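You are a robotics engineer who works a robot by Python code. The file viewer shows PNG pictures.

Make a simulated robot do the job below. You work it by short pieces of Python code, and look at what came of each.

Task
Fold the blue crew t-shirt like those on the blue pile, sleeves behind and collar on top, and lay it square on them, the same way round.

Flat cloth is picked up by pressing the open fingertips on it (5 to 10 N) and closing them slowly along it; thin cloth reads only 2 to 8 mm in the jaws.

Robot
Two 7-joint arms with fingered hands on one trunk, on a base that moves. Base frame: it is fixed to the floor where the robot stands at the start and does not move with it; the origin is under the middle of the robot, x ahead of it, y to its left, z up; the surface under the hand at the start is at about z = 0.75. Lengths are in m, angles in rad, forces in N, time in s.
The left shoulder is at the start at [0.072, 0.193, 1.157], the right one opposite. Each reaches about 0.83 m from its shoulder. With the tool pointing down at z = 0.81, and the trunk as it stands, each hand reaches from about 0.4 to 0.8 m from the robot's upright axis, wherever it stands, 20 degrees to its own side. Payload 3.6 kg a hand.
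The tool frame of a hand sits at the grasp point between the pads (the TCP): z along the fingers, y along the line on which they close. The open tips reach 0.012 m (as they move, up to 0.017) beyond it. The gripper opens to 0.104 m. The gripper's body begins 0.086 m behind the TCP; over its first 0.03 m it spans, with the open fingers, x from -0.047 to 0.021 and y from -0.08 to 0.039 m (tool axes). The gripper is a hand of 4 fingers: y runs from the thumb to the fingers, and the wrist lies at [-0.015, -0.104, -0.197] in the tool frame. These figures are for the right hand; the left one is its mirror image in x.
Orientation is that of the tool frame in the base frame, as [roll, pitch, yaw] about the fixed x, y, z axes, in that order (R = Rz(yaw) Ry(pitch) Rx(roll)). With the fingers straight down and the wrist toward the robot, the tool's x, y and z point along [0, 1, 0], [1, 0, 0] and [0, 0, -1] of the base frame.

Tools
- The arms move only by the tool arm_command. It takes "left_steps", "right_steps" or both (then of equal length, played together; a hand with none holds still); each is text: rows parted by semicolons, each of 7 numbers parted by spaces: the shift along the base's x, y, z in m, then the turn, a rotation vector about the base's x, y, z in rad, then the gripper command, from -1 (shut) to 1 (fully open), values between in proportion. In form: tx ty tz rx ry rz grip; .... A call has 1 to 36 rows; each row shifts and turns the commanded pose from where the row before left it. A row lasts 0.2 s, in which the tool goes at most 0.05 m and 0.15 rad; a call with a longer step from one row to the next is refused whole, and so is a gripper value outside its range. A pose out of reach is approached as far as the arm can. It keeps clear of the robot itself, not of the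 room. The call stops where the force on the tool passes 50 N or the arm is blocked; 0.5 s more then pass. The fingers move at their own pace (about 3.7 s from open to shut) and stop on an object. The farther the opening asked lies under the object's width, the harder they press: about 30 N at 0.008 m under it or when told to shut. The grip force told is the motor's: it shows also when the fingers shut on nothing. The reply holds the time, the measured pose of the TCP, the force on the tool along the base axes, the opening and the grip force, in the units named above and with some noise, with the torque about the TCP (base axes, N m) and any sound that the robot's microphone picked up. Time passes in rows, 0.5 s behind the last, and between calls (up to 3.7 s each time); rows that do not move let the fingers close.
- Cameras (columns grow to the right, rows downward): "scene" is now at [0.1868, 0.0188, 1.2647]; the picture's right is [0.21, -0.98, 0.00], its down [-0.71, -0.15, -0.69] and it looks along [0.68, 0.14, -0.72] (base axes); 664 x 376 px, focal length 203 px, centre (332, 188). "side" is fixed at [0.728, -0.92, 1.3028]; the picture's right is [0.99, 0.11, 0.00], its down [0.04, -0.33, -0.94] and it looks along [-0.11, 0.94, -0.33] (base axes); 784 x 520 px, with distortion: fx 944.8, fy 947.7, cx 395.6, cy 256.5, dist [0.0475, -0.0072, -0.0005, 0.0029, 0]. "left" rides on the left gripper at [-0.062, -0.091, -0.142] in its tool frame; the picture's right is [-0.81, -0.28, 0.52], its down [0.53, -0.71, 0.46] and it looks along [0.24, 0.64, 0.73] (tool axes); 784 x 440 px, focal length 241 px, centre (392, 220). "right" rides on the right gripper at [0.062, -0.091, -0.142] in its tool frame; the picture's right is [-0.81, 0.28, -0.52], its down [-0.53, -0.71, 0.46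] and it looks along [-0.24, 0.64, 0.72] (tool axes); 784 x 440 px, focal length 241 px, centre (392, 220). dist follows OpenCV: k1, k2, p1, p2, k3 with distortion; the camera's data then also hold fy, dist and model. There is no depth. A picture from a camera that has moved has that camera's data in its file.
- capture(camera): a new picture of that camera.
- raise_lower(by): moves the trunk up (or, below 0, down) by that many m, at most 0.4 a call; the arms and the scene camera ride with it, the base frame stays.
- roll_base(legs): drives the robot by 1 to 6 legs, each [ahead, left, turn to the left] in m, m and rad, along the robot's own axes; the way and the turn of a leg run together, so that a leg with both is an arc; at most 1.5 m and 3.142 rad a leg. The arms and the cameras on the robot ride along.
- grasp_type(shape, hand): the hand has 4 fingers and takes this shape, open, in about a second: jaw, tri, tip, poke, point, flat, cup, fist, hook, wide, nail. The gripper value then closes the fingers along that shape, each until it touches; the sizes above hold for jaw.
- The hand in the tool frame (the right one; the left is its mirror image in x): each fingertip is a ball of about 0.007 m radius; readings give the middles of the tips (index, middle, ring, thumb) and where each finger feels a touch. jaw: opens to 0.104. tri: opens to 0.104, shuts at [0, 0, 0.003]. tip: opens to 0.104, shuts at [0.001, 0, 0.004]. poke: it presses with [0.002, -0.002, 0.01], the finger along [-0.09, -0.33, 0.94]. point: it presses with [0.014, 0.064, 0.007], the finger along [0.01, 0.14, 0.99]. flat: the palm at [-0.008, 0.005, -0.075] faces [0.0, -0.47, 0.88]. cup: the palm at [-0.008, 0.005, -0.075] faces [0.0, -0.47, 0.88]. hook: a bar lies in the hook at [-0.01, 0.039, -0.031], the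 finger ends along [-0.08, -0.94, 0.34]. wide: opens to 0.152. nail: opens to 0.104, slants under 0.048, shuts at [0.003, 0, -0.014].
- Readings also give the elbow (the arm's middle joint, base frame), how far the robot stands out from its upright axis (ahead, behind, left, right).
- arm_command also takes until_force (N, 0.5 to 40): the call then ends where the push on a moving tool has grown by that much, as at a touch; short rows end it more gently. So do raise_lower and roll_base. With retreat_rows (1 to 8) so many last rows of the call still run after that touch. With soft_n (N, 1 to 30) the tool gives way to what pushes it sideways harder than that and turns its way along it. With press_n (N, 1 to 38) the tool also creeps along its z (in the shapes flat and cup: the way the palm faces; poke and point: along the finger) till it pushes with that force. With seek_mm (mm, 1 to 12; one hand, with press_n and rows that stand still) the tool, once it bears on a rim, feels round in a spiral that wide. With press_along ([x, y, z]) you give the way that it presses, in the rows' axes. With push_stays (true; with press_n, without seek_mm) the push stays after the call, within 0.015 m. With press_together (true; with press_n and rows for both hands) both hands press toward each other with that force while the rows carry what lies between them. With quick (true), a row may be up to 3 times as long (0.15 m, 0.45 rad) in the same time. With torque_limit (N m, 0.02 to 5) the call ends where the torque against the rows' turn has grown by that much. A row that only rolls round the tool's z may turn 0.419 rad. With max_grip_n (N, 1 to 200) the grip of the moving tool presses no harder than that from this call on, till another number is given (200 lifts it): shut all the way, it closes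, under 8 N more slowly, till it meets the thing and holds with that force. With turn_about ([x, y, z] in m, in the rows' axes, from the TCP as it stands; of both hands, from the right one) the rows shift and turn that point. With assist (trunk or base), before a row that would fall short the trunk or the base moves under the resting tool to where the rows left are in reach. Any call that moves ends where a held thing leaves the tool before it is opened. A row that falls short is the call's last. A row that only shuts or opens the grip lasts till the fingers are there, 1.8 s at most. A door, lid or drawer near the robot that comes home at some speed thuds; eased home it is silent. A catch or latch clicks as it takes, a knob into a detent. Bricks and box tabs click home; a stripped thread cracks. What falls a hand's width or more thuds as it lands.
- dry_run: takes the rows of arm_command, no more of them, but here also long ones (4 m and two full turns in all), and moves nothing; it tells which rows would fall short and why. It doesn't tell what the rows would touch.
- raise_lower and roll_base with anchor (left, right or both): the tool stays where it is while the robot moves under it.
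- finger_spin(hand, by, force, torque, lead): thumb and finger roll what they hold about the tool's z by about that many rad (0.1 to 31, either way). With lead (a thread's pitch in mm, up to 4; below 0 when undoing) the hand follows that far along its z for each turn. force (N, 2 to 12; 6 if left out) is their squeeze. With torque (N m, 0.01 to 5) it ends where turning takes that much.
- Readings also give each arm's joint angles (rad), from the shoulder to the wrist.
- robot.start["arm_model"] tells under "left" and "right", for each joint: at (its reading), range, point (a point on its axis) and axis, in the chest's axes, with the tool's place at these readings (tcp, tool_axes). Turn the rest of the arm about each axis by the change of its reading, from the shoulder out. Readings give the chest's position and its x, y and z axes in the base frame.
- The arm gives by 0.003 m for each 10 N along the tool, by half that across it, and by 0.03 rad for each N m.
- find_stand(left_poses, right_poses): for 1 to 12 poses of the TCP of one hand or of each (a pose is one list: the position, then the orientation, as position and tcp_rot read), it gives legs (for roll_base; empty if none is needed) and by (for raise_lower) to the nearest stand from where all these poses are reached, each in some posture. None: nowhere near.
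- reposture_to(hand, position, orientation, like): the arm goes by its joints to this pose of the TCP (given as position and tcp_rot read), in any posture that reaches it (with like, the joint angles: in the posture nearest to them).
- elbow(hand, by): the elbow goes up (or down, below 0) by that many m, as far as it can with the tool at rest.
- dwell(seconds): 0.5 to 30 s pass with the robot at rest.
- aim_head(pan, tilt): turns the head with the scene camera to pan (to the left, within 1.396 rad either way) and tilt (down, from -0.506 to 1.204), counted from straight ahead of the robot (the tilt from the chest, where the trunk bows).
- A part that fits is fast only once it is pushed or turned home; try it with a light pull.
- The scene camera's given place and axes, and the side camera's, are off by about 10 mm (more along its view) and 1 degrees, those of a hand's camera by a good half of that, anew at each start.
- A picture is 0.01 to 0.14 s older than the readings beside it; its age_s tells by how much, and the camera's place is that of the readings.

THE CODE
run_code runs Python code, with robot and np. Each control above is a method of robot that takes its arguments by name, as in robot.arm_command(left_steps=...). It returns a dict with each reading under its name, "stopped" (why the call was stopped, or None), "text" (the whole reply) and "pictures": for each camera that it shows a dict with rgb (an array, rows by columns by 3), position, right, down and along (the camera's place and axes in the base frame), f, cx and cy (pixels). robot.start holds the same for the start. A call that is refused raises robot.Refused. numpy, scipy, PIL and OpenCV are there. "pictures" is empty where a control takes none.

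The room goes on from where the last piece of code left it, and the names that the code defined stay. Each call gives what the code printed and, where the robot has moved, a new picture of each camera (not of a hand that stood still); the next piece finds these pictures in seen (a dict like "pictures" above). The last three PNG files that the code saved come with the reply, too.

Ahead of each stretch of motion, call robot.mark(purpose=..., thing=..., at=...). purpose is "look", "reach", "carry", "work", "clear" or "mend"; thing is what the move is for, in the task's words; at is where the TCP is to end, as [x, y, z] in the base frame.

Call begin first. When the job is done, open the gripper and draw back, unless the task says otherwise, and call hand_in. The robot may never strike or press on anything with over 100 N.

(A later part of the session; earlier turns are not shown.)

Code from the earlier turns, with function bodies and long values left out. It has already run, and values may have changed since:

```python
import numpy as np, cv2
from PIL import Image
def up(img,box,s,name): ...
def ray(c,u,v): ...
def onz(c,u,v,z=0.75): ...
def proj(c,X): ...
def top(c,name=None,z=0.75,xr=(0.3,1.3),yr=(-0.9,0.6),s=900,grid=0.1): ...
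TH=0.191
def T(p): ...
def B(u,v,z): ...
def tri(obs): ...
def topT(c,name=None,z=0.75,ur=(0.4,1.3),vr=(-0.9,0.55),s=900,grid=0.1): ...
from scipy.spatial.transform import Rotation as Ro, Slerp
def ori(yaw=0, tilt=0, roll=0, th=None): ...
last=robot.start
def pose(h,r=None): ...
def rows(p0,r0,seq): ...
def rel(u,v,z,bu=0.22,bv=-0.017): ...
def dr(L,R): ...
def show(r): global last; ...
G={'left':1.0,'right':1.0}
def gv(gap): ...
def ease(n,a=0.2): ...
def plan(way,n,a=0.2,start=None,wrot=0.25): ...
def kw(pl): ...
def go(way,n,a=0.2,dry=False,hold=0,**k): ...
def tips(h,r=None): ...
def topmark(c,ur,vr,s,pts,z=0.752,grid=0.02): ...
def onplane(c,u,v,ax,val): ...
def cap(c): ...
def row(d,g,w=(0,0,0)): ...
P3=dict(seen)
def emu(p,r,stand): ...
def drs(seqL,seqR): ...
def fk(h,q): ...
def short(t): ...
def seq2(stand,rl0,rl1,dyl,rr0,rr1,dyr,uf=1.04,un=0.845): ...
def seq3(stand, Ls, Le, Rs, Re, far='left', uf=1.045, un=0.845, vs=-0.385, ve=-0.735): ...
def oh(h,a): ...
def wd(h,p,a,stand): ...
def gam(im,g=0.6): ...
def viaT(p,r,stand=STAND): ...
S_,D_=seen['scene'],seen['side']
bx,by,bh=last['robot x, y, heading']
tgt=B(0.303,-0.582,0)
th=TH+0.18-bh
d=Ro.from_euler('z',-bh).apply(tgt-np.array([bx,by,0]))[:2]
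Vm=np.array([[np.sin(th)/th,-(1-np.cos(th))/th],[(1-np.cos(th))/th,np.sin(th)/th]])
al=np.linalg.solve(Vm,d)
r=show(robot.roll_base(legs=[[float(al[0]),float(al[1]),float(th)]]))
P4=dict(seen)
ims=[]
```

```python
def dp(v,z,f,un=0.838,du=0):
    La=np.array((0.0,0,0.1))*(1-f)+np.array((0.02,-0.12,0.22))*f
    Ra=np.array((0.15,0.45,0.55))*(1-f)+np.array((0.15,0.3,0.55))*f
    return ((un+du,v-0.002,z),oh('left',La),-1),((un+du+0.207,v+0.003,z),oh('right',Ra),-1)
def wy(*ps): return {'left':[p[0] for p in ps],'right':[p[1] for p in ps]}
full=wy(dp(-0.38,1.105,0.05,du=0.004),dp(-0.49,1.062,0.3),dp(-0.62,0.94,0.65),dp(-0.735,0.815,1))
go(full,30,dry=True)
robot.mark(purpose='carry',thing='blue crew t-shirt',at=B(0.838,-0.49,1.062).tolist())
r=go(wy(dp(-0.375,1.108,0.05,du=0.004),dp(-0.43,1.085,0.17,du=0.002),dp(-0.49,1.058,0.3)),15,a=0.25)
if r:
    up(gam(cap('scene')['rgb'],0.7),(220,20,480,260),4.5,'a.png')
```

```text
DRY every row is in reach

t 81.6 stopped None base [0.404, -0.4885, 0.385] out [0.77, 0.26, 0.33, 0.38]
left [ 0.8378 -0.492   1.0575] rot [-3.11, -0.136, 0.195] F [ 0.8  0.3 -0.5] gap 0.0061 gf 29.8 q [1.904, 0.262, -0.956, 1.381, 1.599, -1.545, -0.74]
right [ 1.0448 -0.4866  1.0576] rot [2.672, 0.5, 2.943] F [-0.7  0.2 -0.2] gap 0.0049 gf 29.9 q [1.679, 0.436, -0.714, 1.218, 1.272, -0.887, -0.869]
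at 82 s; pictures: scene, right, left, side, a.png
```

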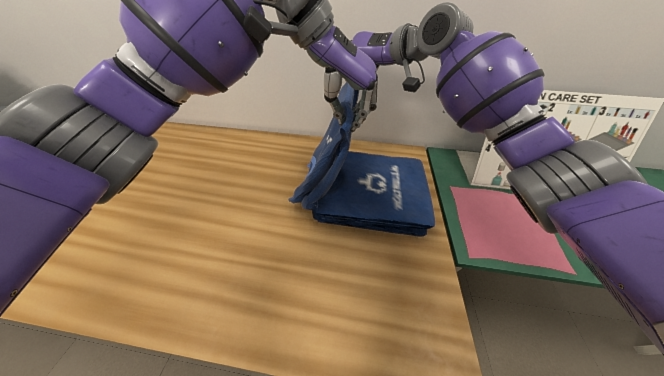

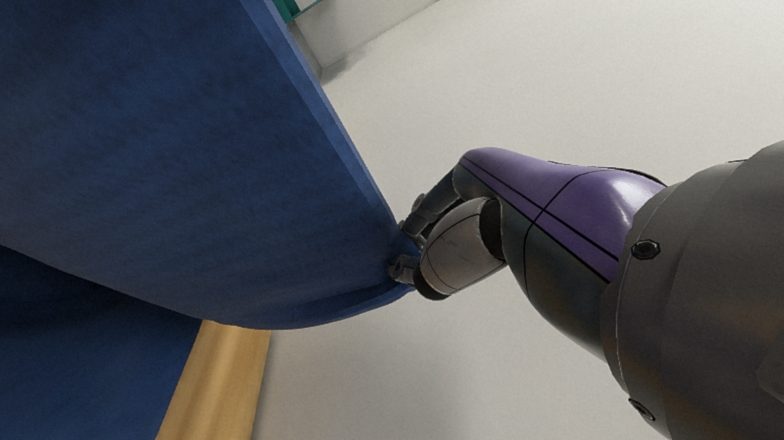

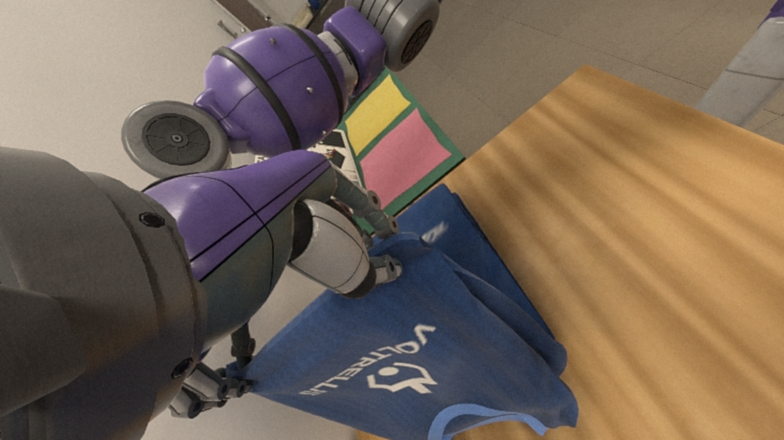

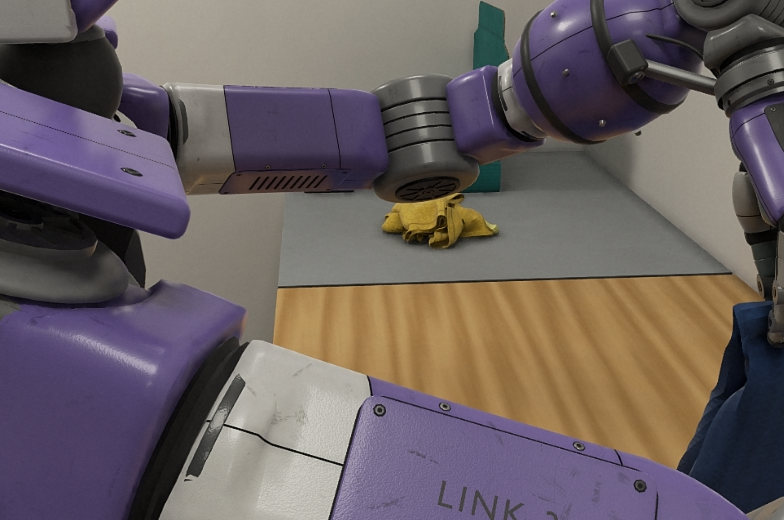

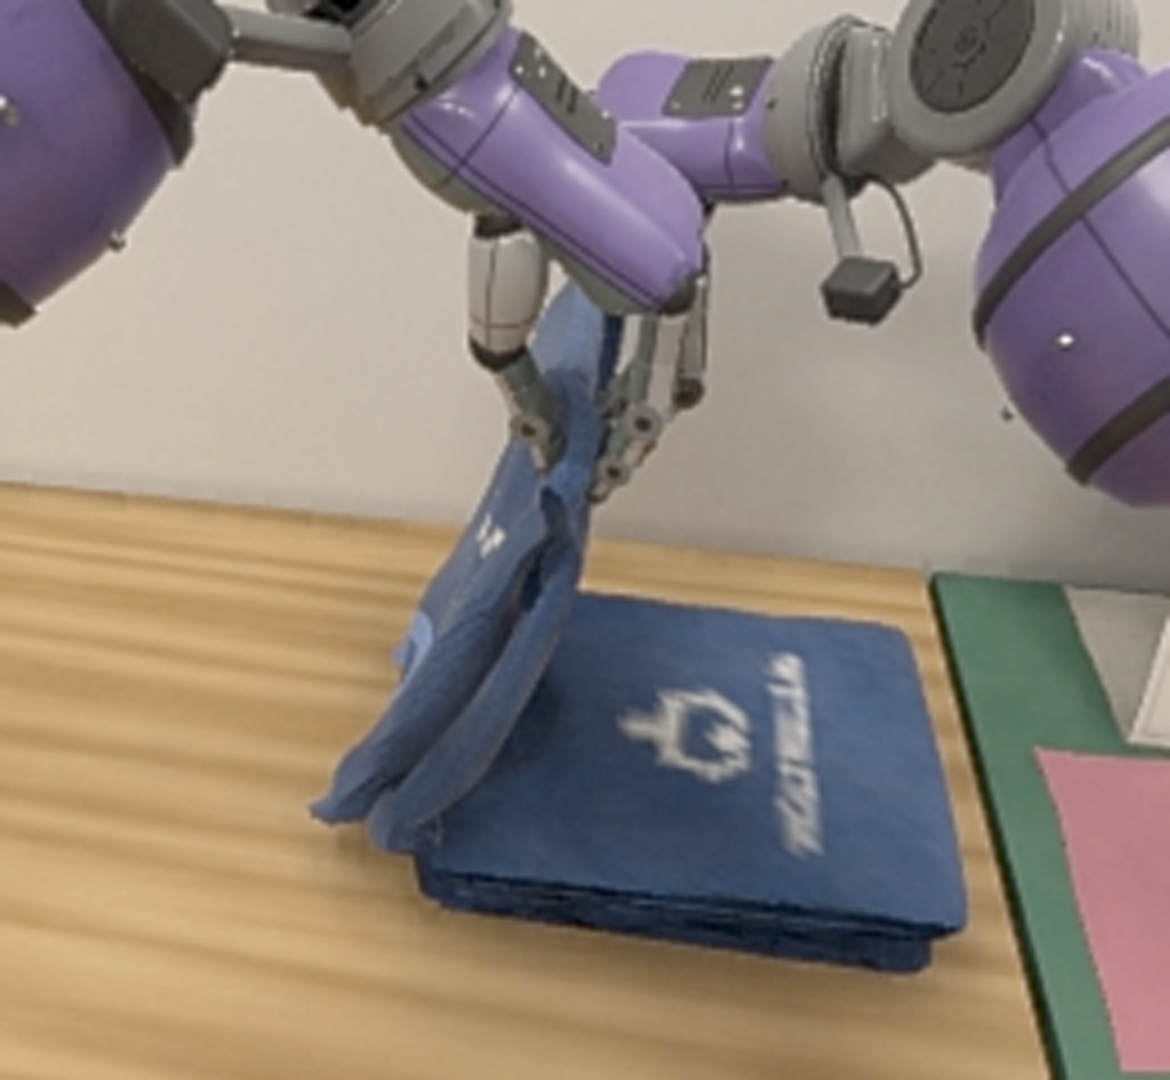

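```python
robot.mark(purpose='carry',thing='blue crew t-shirt',at=B(0.838,-0.665,0.91).tolist())
r=go(wy(dp(-0.56,1.022,0.5),dp(-0.62,0.962,0.68),dp(-0.665,0.908,0.8)),15,a=0.25)
if r:
    c=cap('scene'); up(gam(c['rgb'],0.7),(260,80,480,260),5,'a.png')
    a=topT(c,None,z=0.812,ur=(0.72,1.15),vr=(-0.8,-0.3),s=1400,grid=0.05); b=topT(cap('left'),None,z=0.812,ur=(0.72,1.15),vr=(-0.8,-0.3),s=1400,grid=0.05)
    Image.fromarray(gam(np.hstack([a,b]),0.75)).save('b.png')
```

```text
t 85.6 stopped None base [0.404, -0.4884, 0.385] out [0.74, 0.26, 0.26, 0.47]
left [ 0.8382 -0.6666  0.9091] rot [-3.04, -0.198, 0.182] F [ 0.7  0.4 -0.2] gap 0.0061 gf 29.6 q [1.885, -0.094, -1.443, 1.176, 1.473, -1.068, -0.614]
right [ 1.045  -0.6628  0.9087] rot [2.76, 0.517, 2.989] F [-0.5  0.2 -0.1] gap 0.0046 gf 29.9 q [1.358, 0.682, -0.555, 1.131, 1.618, -0.883, -1.445]
at 86 s; pictures: scene, right, left, side, a.png, b.png
```

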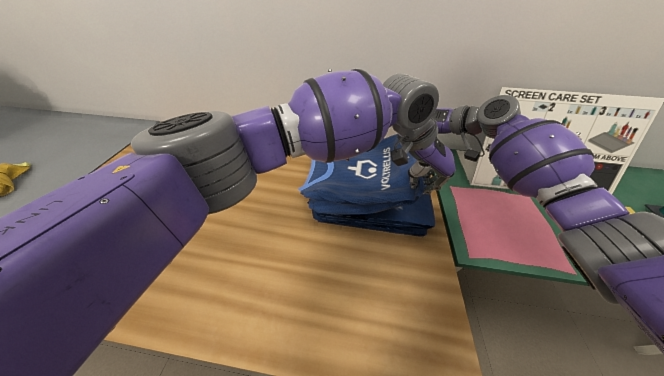

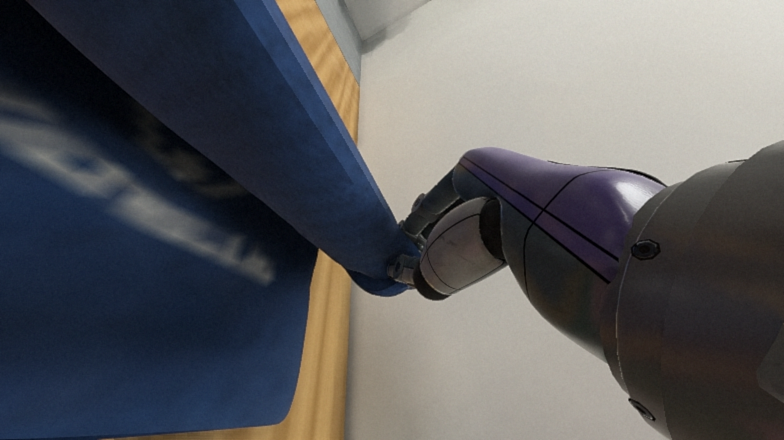

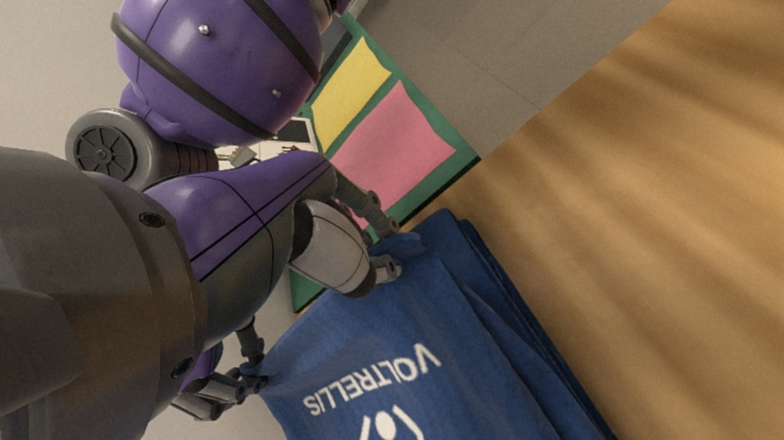

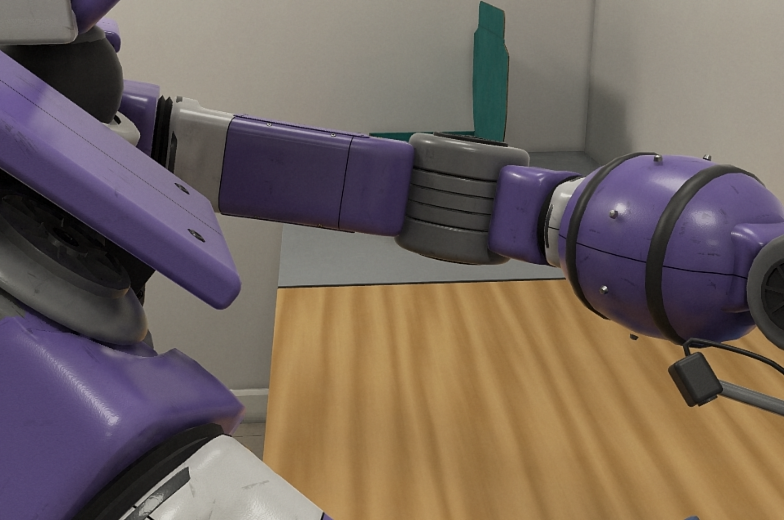

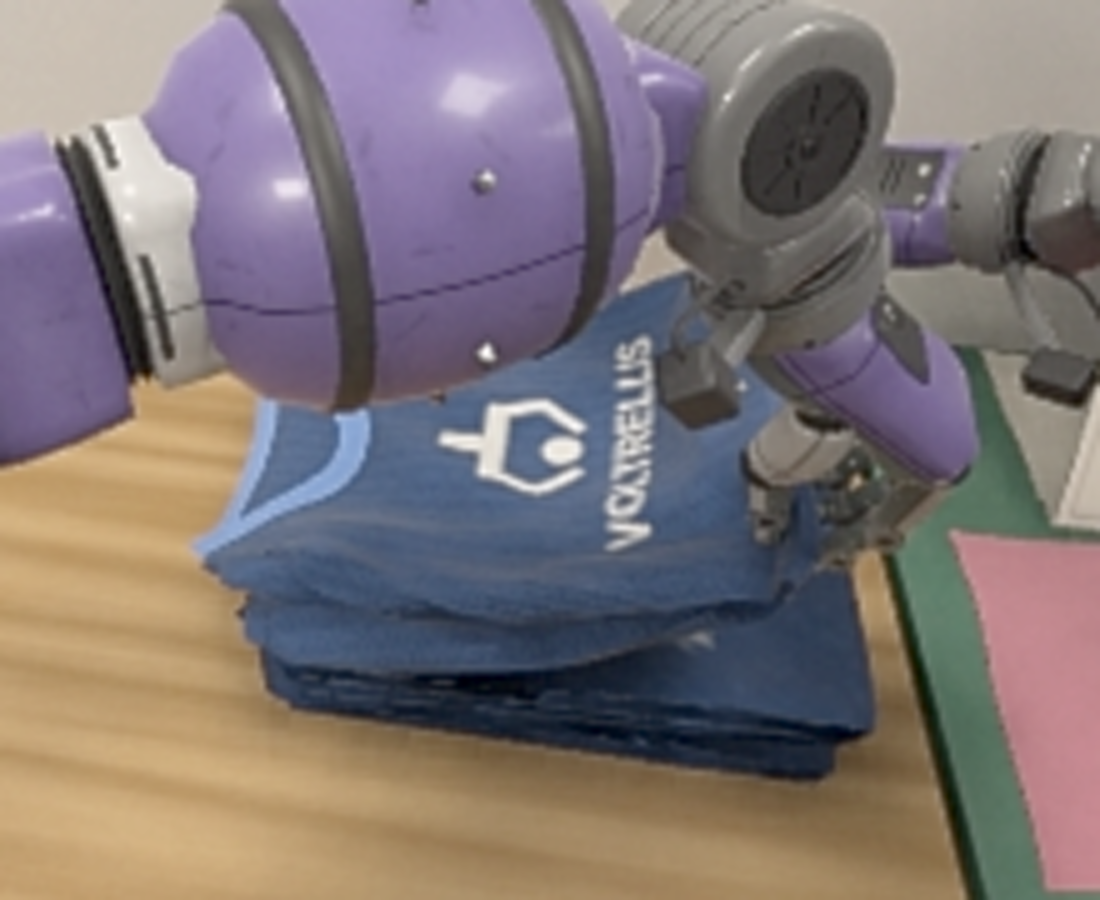

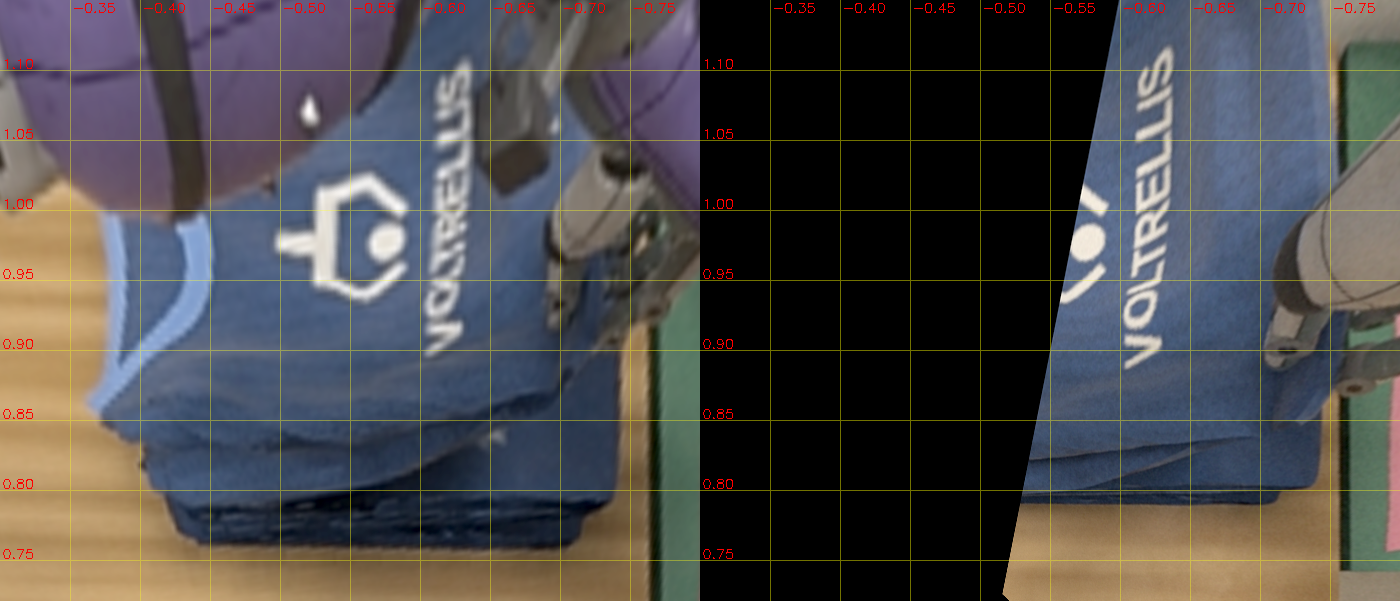

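```python
robot.mark(purpose='carry',thing='blue crew t-shirt',at=B(0.838,-0.73,0.822).tolist())
r=go(wy(dp(-0.705,0.862,0.92),dp(-0.73,0.823,1.0)),11,a=0.3)
if r:
    c=cap('scene'); up(gam(c['rgb'],0.7),(260,100,500,280),5,'a.png')
    a=topT(c,None,z=0.815,ur=(0.72,1.15),vr=(-0.82,-0.32),s=1400,grid=0.05); b=topT(cap('left'),None,z=0.815,ur=(0.72,1.15),vr=(-0.82,-0.32),s=1400,grid=0.05)
    Image.fromarray(gam(np.hstack([a,b]),0.75)).save('b.png')
    print(tips('left').round(3),tips('right').round(3))
```

```text
t 89.3 stopped None base [0.404, -0.4884, 0.385] out [0.72, 0.26, 0.26, 0.5]
left [ 0.8378 -0.7315  0.8259] rot [-3.02, -0.218, 0.186] F [-0.   4.1  7.7] gap 0.0061 gf 30.0 q [1.765, -0.36, -1.564, 0.806, 1.44, -0.911, -0.716]
right [ 1.0446 -0.7244  0.8275] rot [2.789, 0.524, 3.005] F [-0.7  2.8  7.1] gap 0.0046 gf 30.3 q [1.293, 0.637, -0.449, 0.834, 1.744, -0.944, -1.838]
[[ 0.834 -0.743  0.819]
 [ 0.851 -0.744  0.823]
 [ 0.865 -0.74   0.831]
 [ 0.84  -0.725  0.826]] [[ 1.044 -0.712  0.825]
 [ 1.057 -0.714  0.831]
 [ 1.067 -0.728  0.841]
 [ 1.045 -0.729  0.826]]
at 89 s; pictures: scene, right, left, side, a.png, b.png
```

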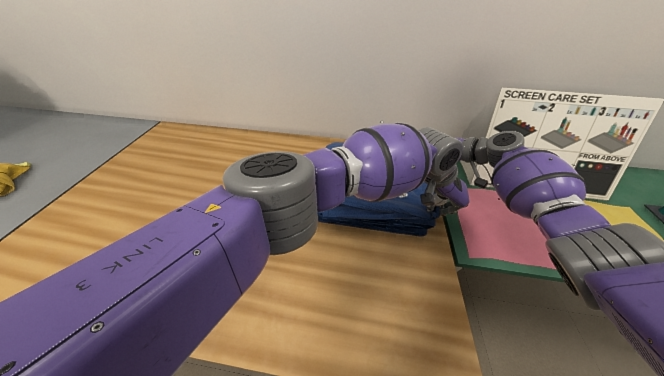

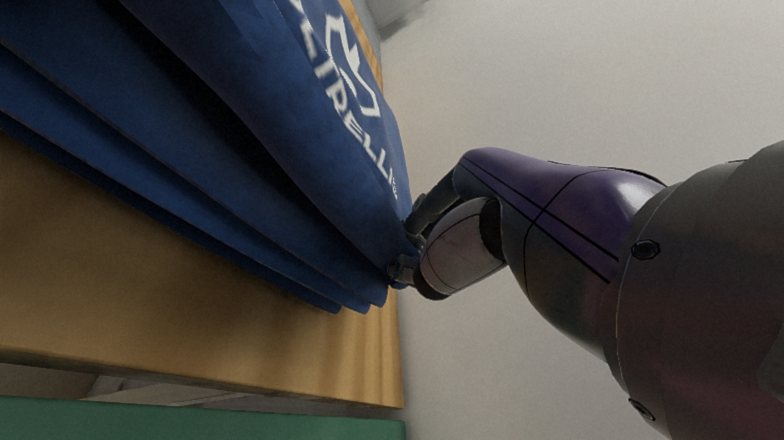

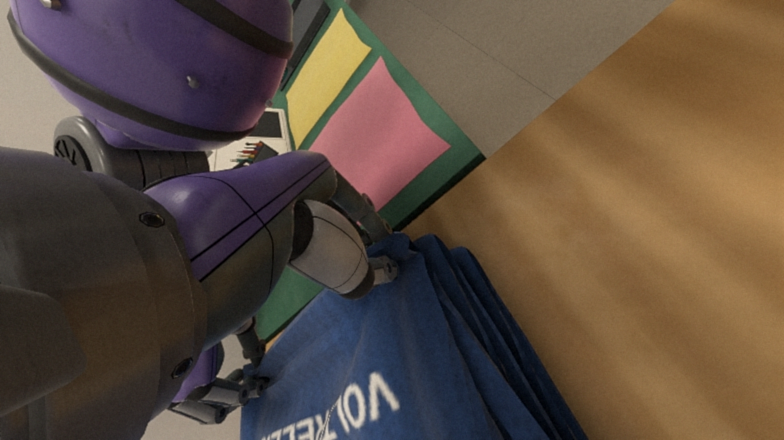

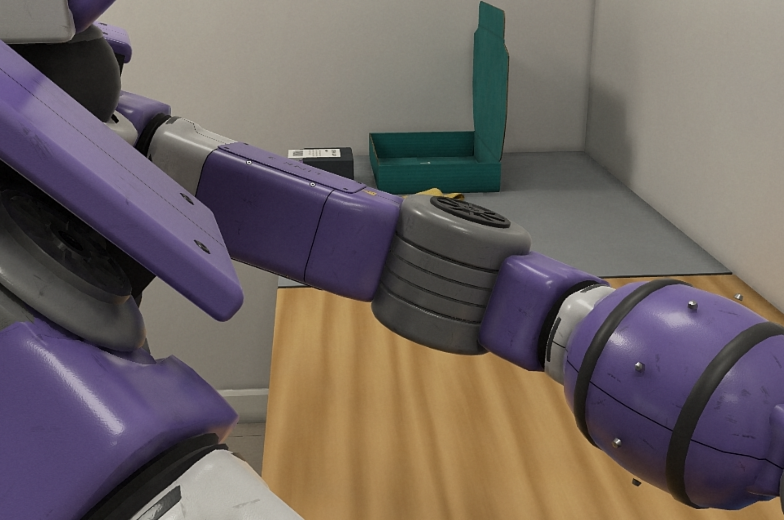

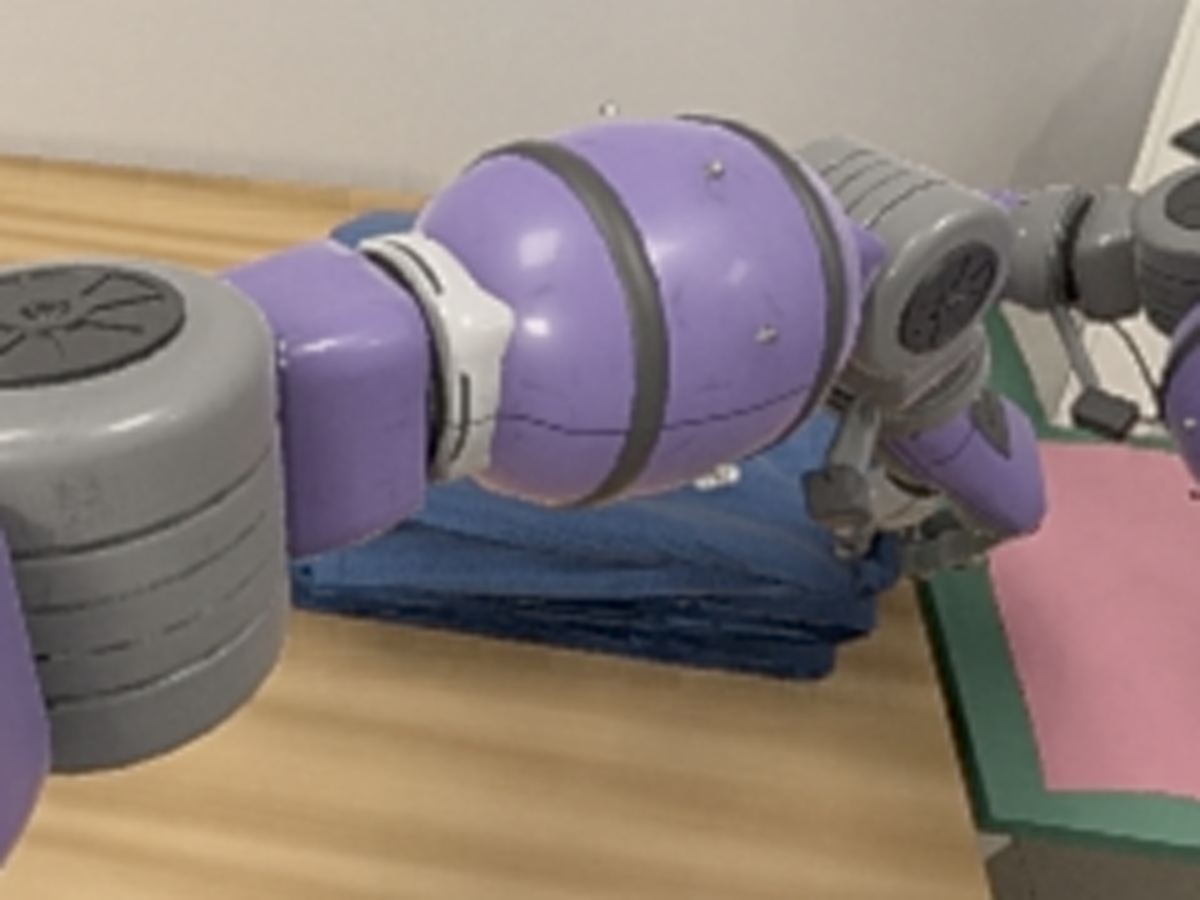

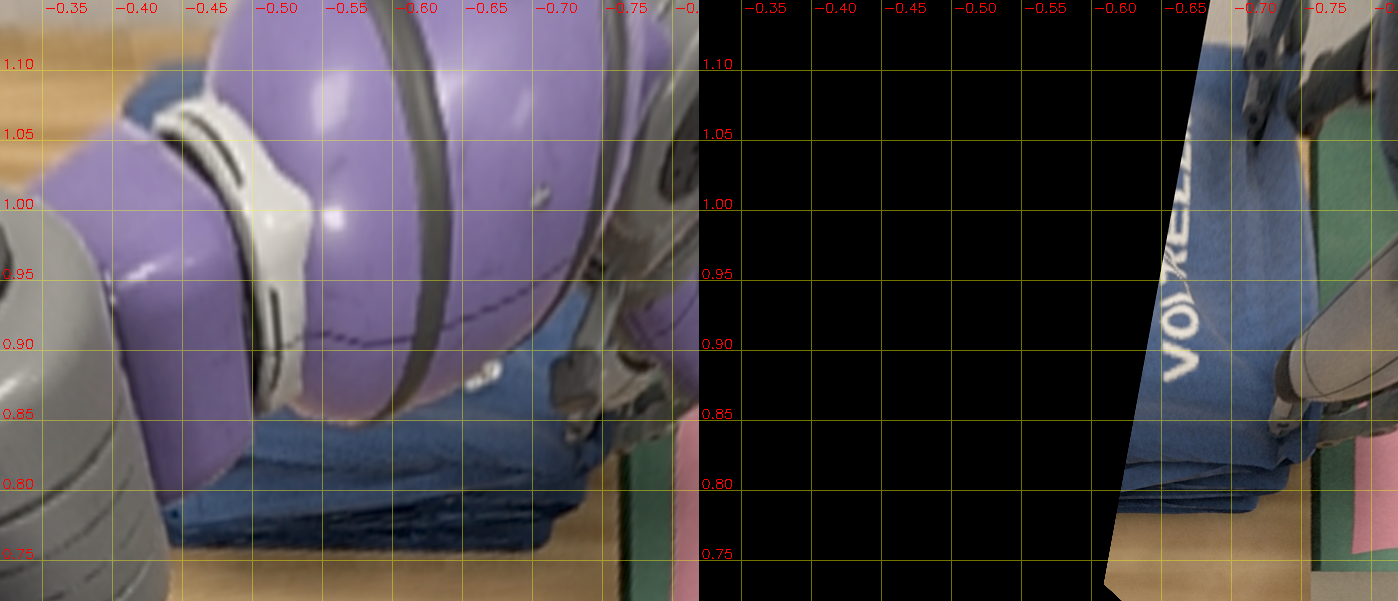

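```python
robot.mark(purpose='clear',thing='blue crew t-shirt',at=B(0.825,-0.74,0.90).tolist())
g4=gv(0.04)
sl='; '.join([row((0,-0.002,0.005),g4)]*2+[row((0,-0.002,0.001),g4)]*3+[row((0,0,0),g4)]+[row((-0.001,-0.002,0.008),g4),row((-0.003,-0.002,0.015),g4),row((-0.004,0,0.02),g4),row((-0.005,0.002,0.02),g4)])
sr='; '.join([row((0,-0.002,0.005),g4)]*2+[row((0,-0.003,0.002),g4)]*3+[row((0,0,0),g4)]+[row((-0.002,-0.005,0.008),g4),row((-0.005,-0.008,0.015),g4),row((-0.007,-0.008,0.02),g4),row((-0.008,-0.006,0.02),g4)])
d=robot.dry_run(left_steps=sl,right_steps=sr); print(d['text'][:400])
if 'every row is in reach' in d['text']:
    r=show(robot.arm_command(left_steps=sl,right_steps=sr)); G['left']=G['right']=g4
```

```text
every row is in reach
left fingertips at the last pose, as now bent (base frame): [[0.95, -0.586, 0.892], [0.968, -0.584, 0.895], [0.98, -0.577, 0.903], [0.952, -0.568, 0.899]]
right fingertips at the last pose, as now bent (base frame): [[1.148, -0.546, 0.899], [1.161, -0.547, 0.906], [1.174, -0.557, 0.916], [1.152, -0.563, 0.9]]
t 91.8 stopped None base [0.4039, -0.4884, 0.385] out [0.7, 0.26, 0.26, 0.54]
left [ 0.8248 -0.7442  0.8989] rot [-3.015, -0.216, 0.186] F [-0.   0.4  0. ] gap 0.0415 gf 0.0 q [1.892, -0.337, -1.496, 0.965, 1.428, -1.028, -0.559]
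right [ 1.0227 -0.7667  0.9024] rot [2.799, 0.524, 3.007] F [ 0.1 -0.   0.3] gap 0.0394 gf 0.0 q [1.262, 0.846, -0.445, 1.112, 1.768, -0.998, -1.616]
at 92 s; pictures: scene, right, left, side
```

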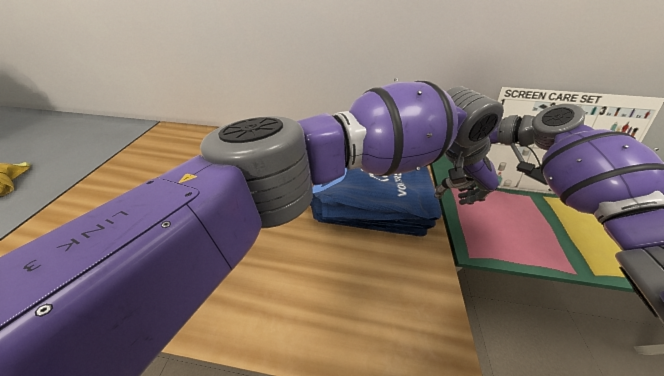

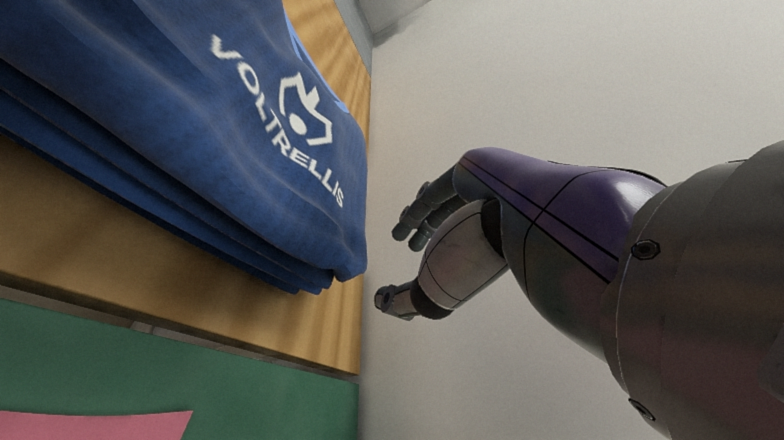

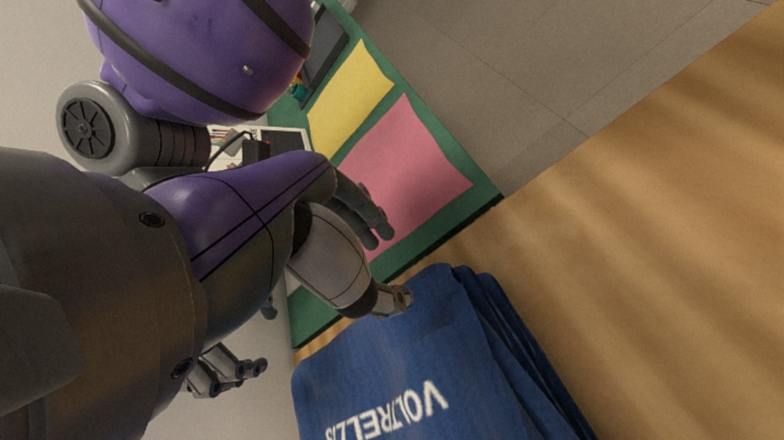

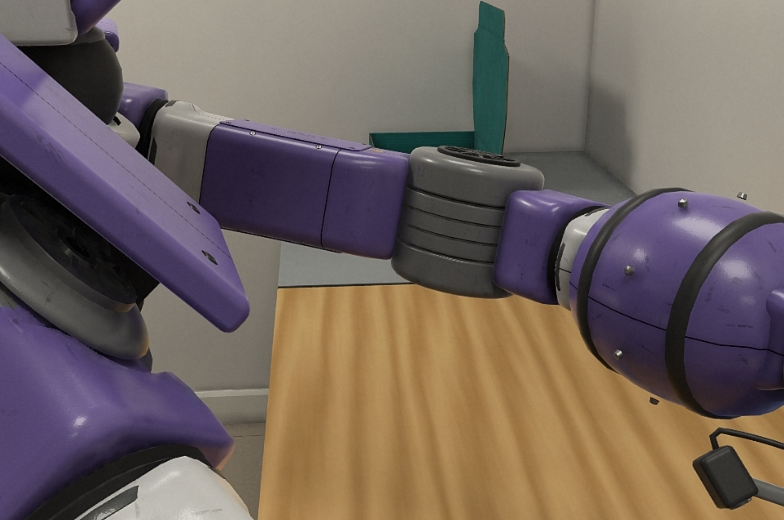

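```python
robot.mark(purpose='clear',thing='blue crew t-shirt',at=B(0.73,-0.25,0.99).tolist())
way={'left':[((0.78,-0.60,0.97),ori(-1.15,0,0.1),0.2),((0.73,-0.25,0.99),ori(-0.2,0.0,0),1)],
     'right':[((0.93,-0.79,0.96),ori(1.05,0.2,-0.35),0.2),((0.76,-0.80,0.98),ori(0.3,0.0,0),1)]}
r=go(way,18,a=0.25)
if r:
    c=cap('scene'); up(gam(c['rgb'],0.7),(280,120,460,260),7,'a.png')
    ims=[topT(x,None,z=0.822,ur=(0.72,1.15),vr=(-0.82,-0.32),s=1400,grid=0.05) for x in (c,cap('left'),cap('right'))]+[topT(P4['scene'],None,z=0.80,ur=(0.72,1.15),vr=(-0.82,-0.32),s=1400,grid=0.05)]
    Image.fromarray(gam(np.vstack([np.hstack(ims[:2]),np.hstack(ims[2:])]),0.75)).save('b.png')
```

```text
t 95.8 stopped None base [0.404, -0.4884, 0.385] out [0.56, 0.26, 0.55, 0.57]
left [ 0.7302 -0.2505  0.989 ] rot [3.138, 0.002, 1.567] F [0.1 0.2 0. ] gap 0.1029 gf 0.1 q [1.902, 1.255, -1.281, 2.203, 1.253, -1.154, 0.6]
right [ 0.7607 -0.7992  0.9794] rot [3.138, 0.003, 2.058] F [ 0.3 -0.1  0. ] gap 0.1006 gf 0.1 q [1.0, 1.916, -0.604, 2.384, 1.279, -0.764, 0.754]
at 96 s; pictures: scene, right, left, side, a.png, b.png
```

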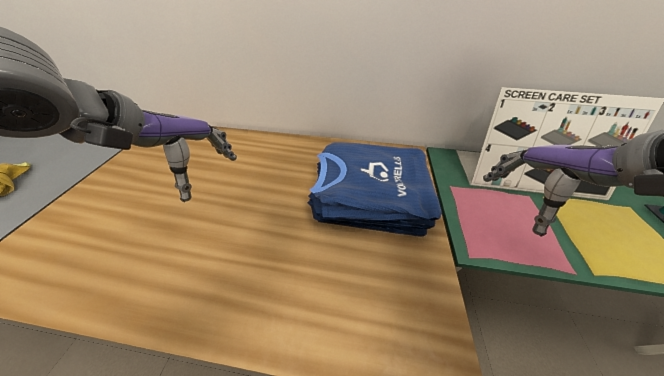

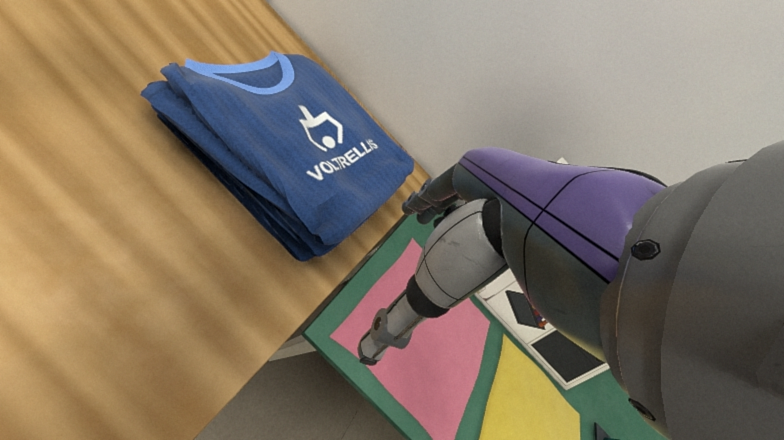

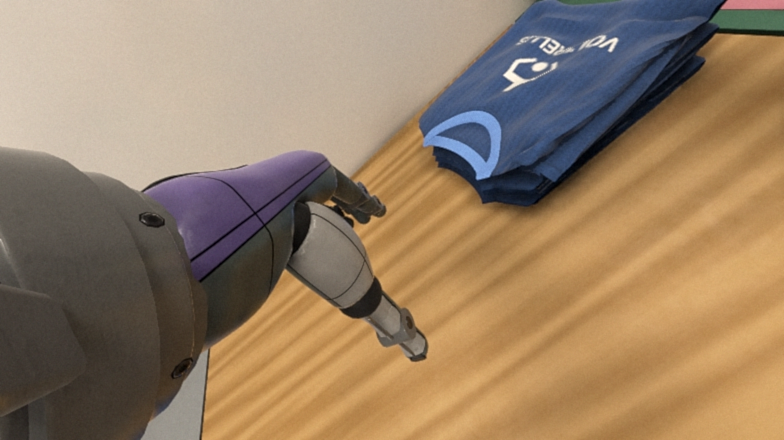

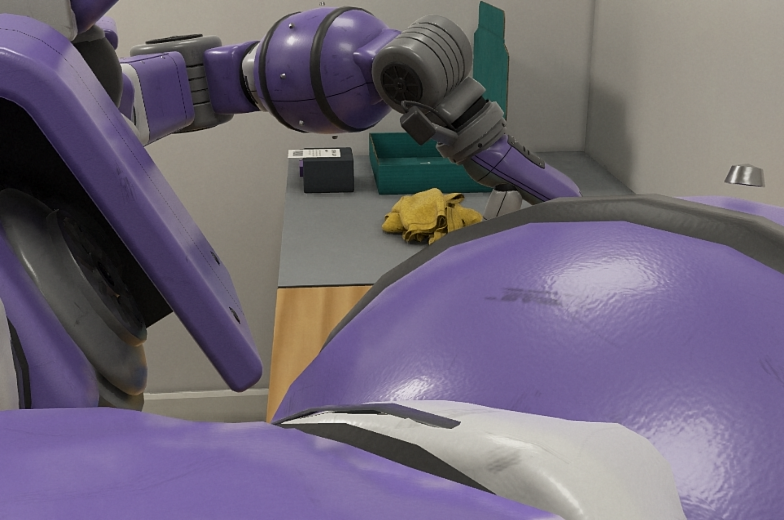

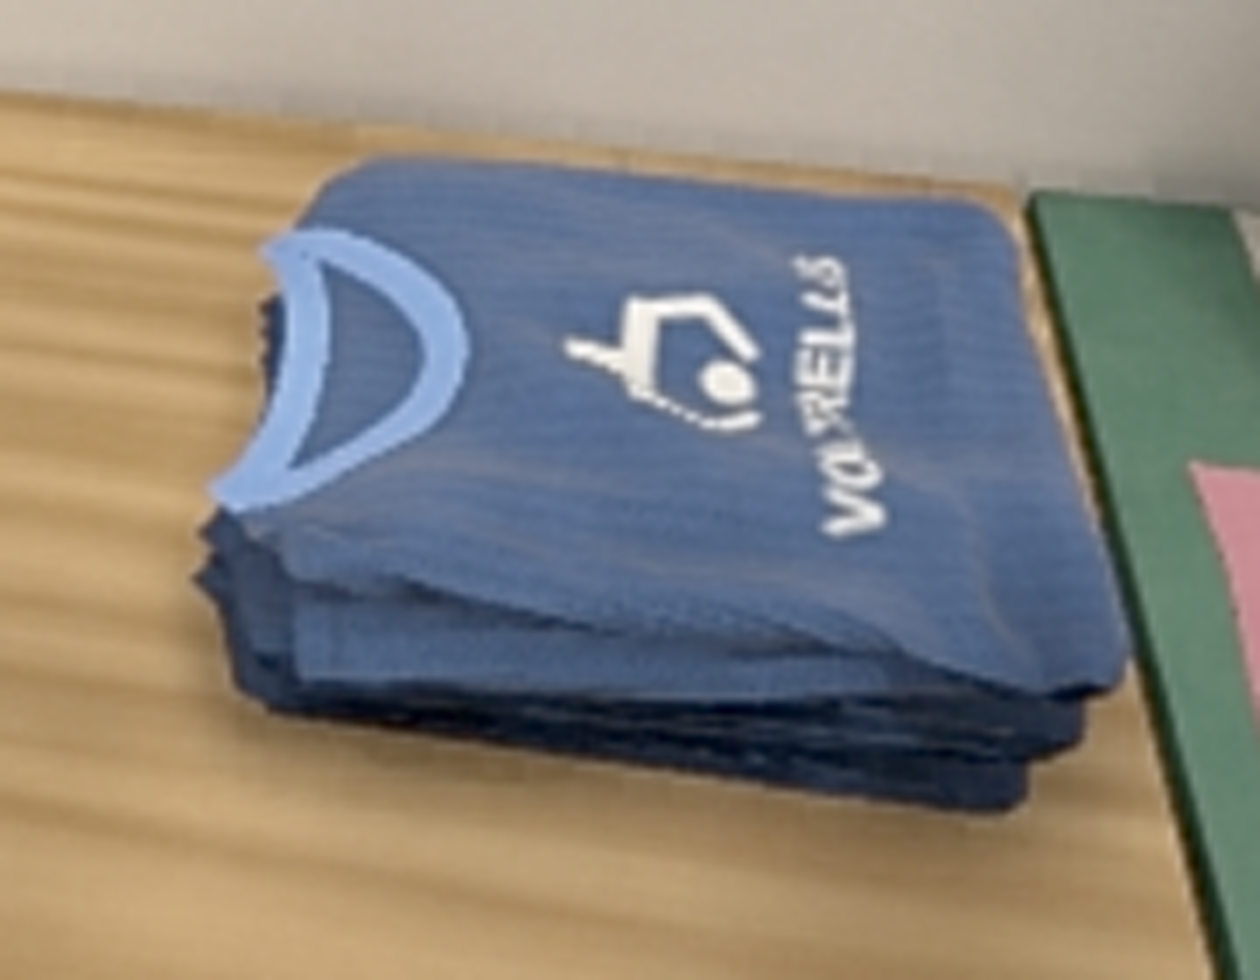

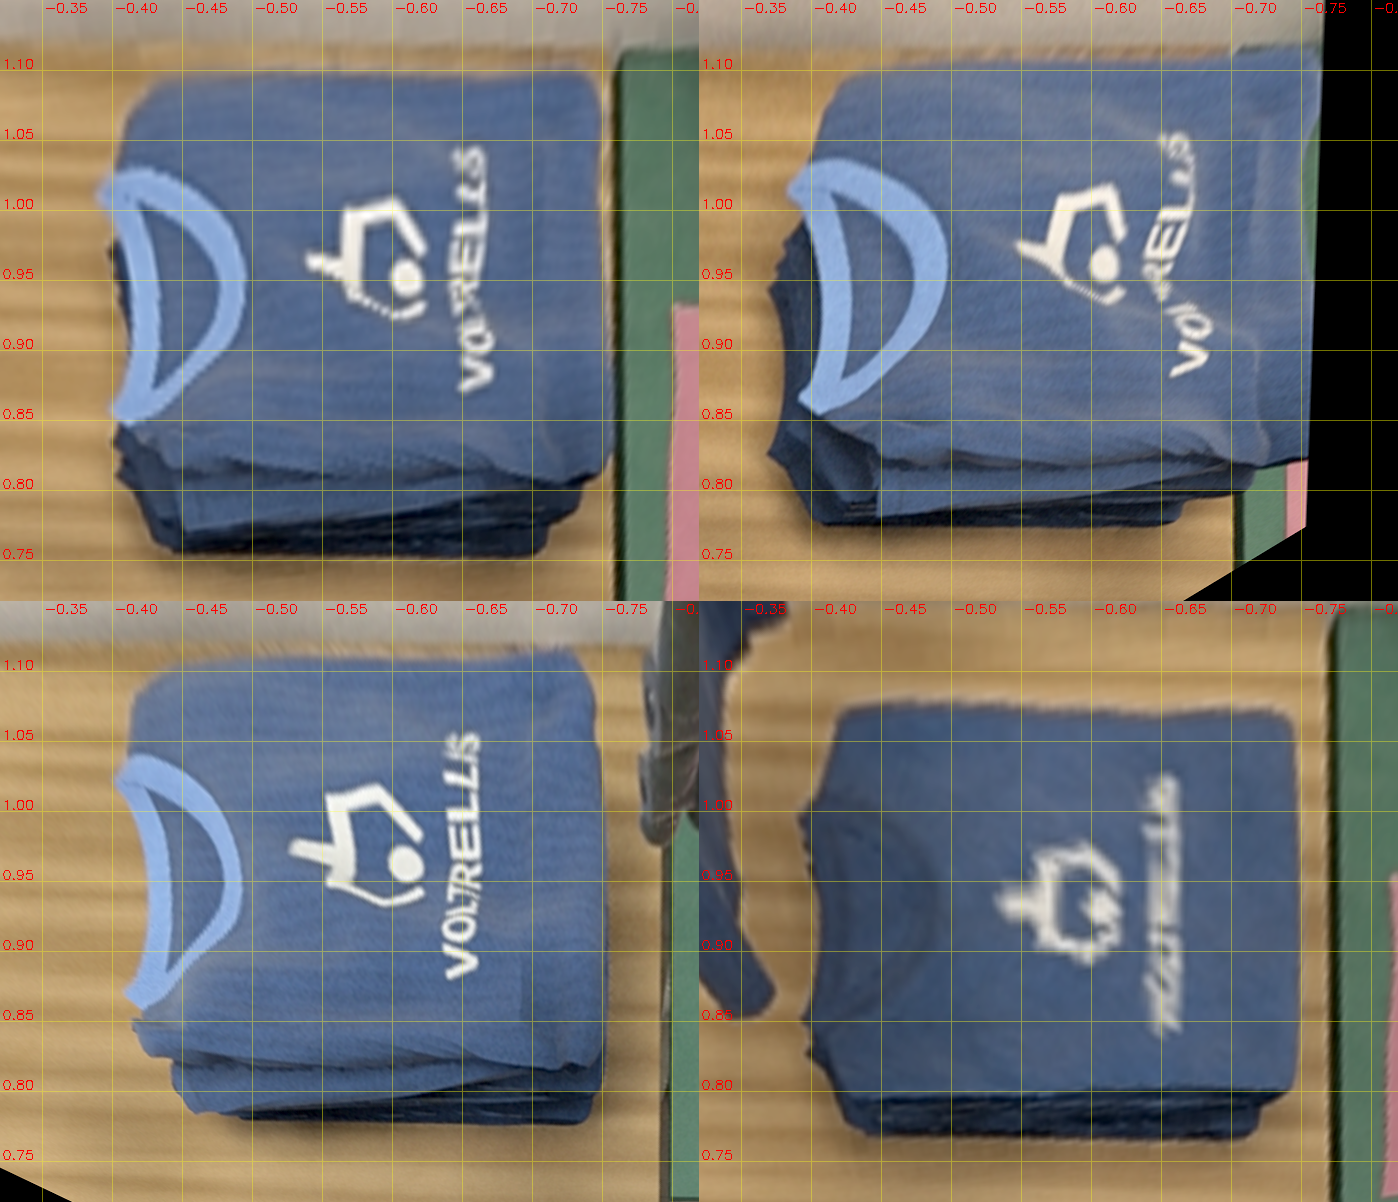

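```python
S_,L_,R_=seen['scene'],seen['left'],seen['right']
def fromtop(c,px,py,z=0.822):
    X=B(1.15-py/1400,-0.32-px/1400,z); u,v=proj(c,X); return (c,float(u),float(v))
F={'collar far pt':[(97,192),(788-699,190),(114,777-602)],
'collar near pt':[(109,409),(798-699,402),(124,991-602)],
'collar front':[(246,280),(947-699,268),(243,885-602)],
'logo dot':[(405,278),(1104-699,265),(405,864-602)],
'logo stem':[(307,260),(1017-699,245),(291,848-602)],
'V foot':[(493,375),(1207-699,362),(476,968-602)],
'O':[(478,345),(1197-699,328),(460,936-602)],
'S':[(469,157),(1176-699,143),(463,742-602)],
'hem near corner':[(186,530),(877-699,517),(193,1112-602)]}
for k,o in F.items():
    X,e=tri([fromtop(c,*p) for c,p in zip((S_,L_,R_),o)]); print(k,T(X).round(3),np.round(np.abs(e).max(),1))
up(gam(R_['rgb'],0.7),(125,35,435,275),4.5,'a.png')
up(gam(L_['rgb'],0.7),(405,0,735,220),4.3,'b.png')
```

```text
collar far pt [ 1.035 -0.387  0.807] 2.2
collar near pt [ 0.876 -0.394  0.807] 3.3
collar front [ 0.95  -0.494  0.824] 2.1
logo dot [ 0.96 -0.61  0.82] 1.5
logo stem [ 0.96  -0.538  0.832] 1.5
V foot [ 0.877 -0.666  0.834] 2.5
O [ 0.897 -0.656  0.837] 2.5
S [ 1.038 -0.654  0.827] 1.3
hem near corner [ 0.785 -0.451  0.812] 3.4
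at 96 s; pictures: a.png, b.png
```

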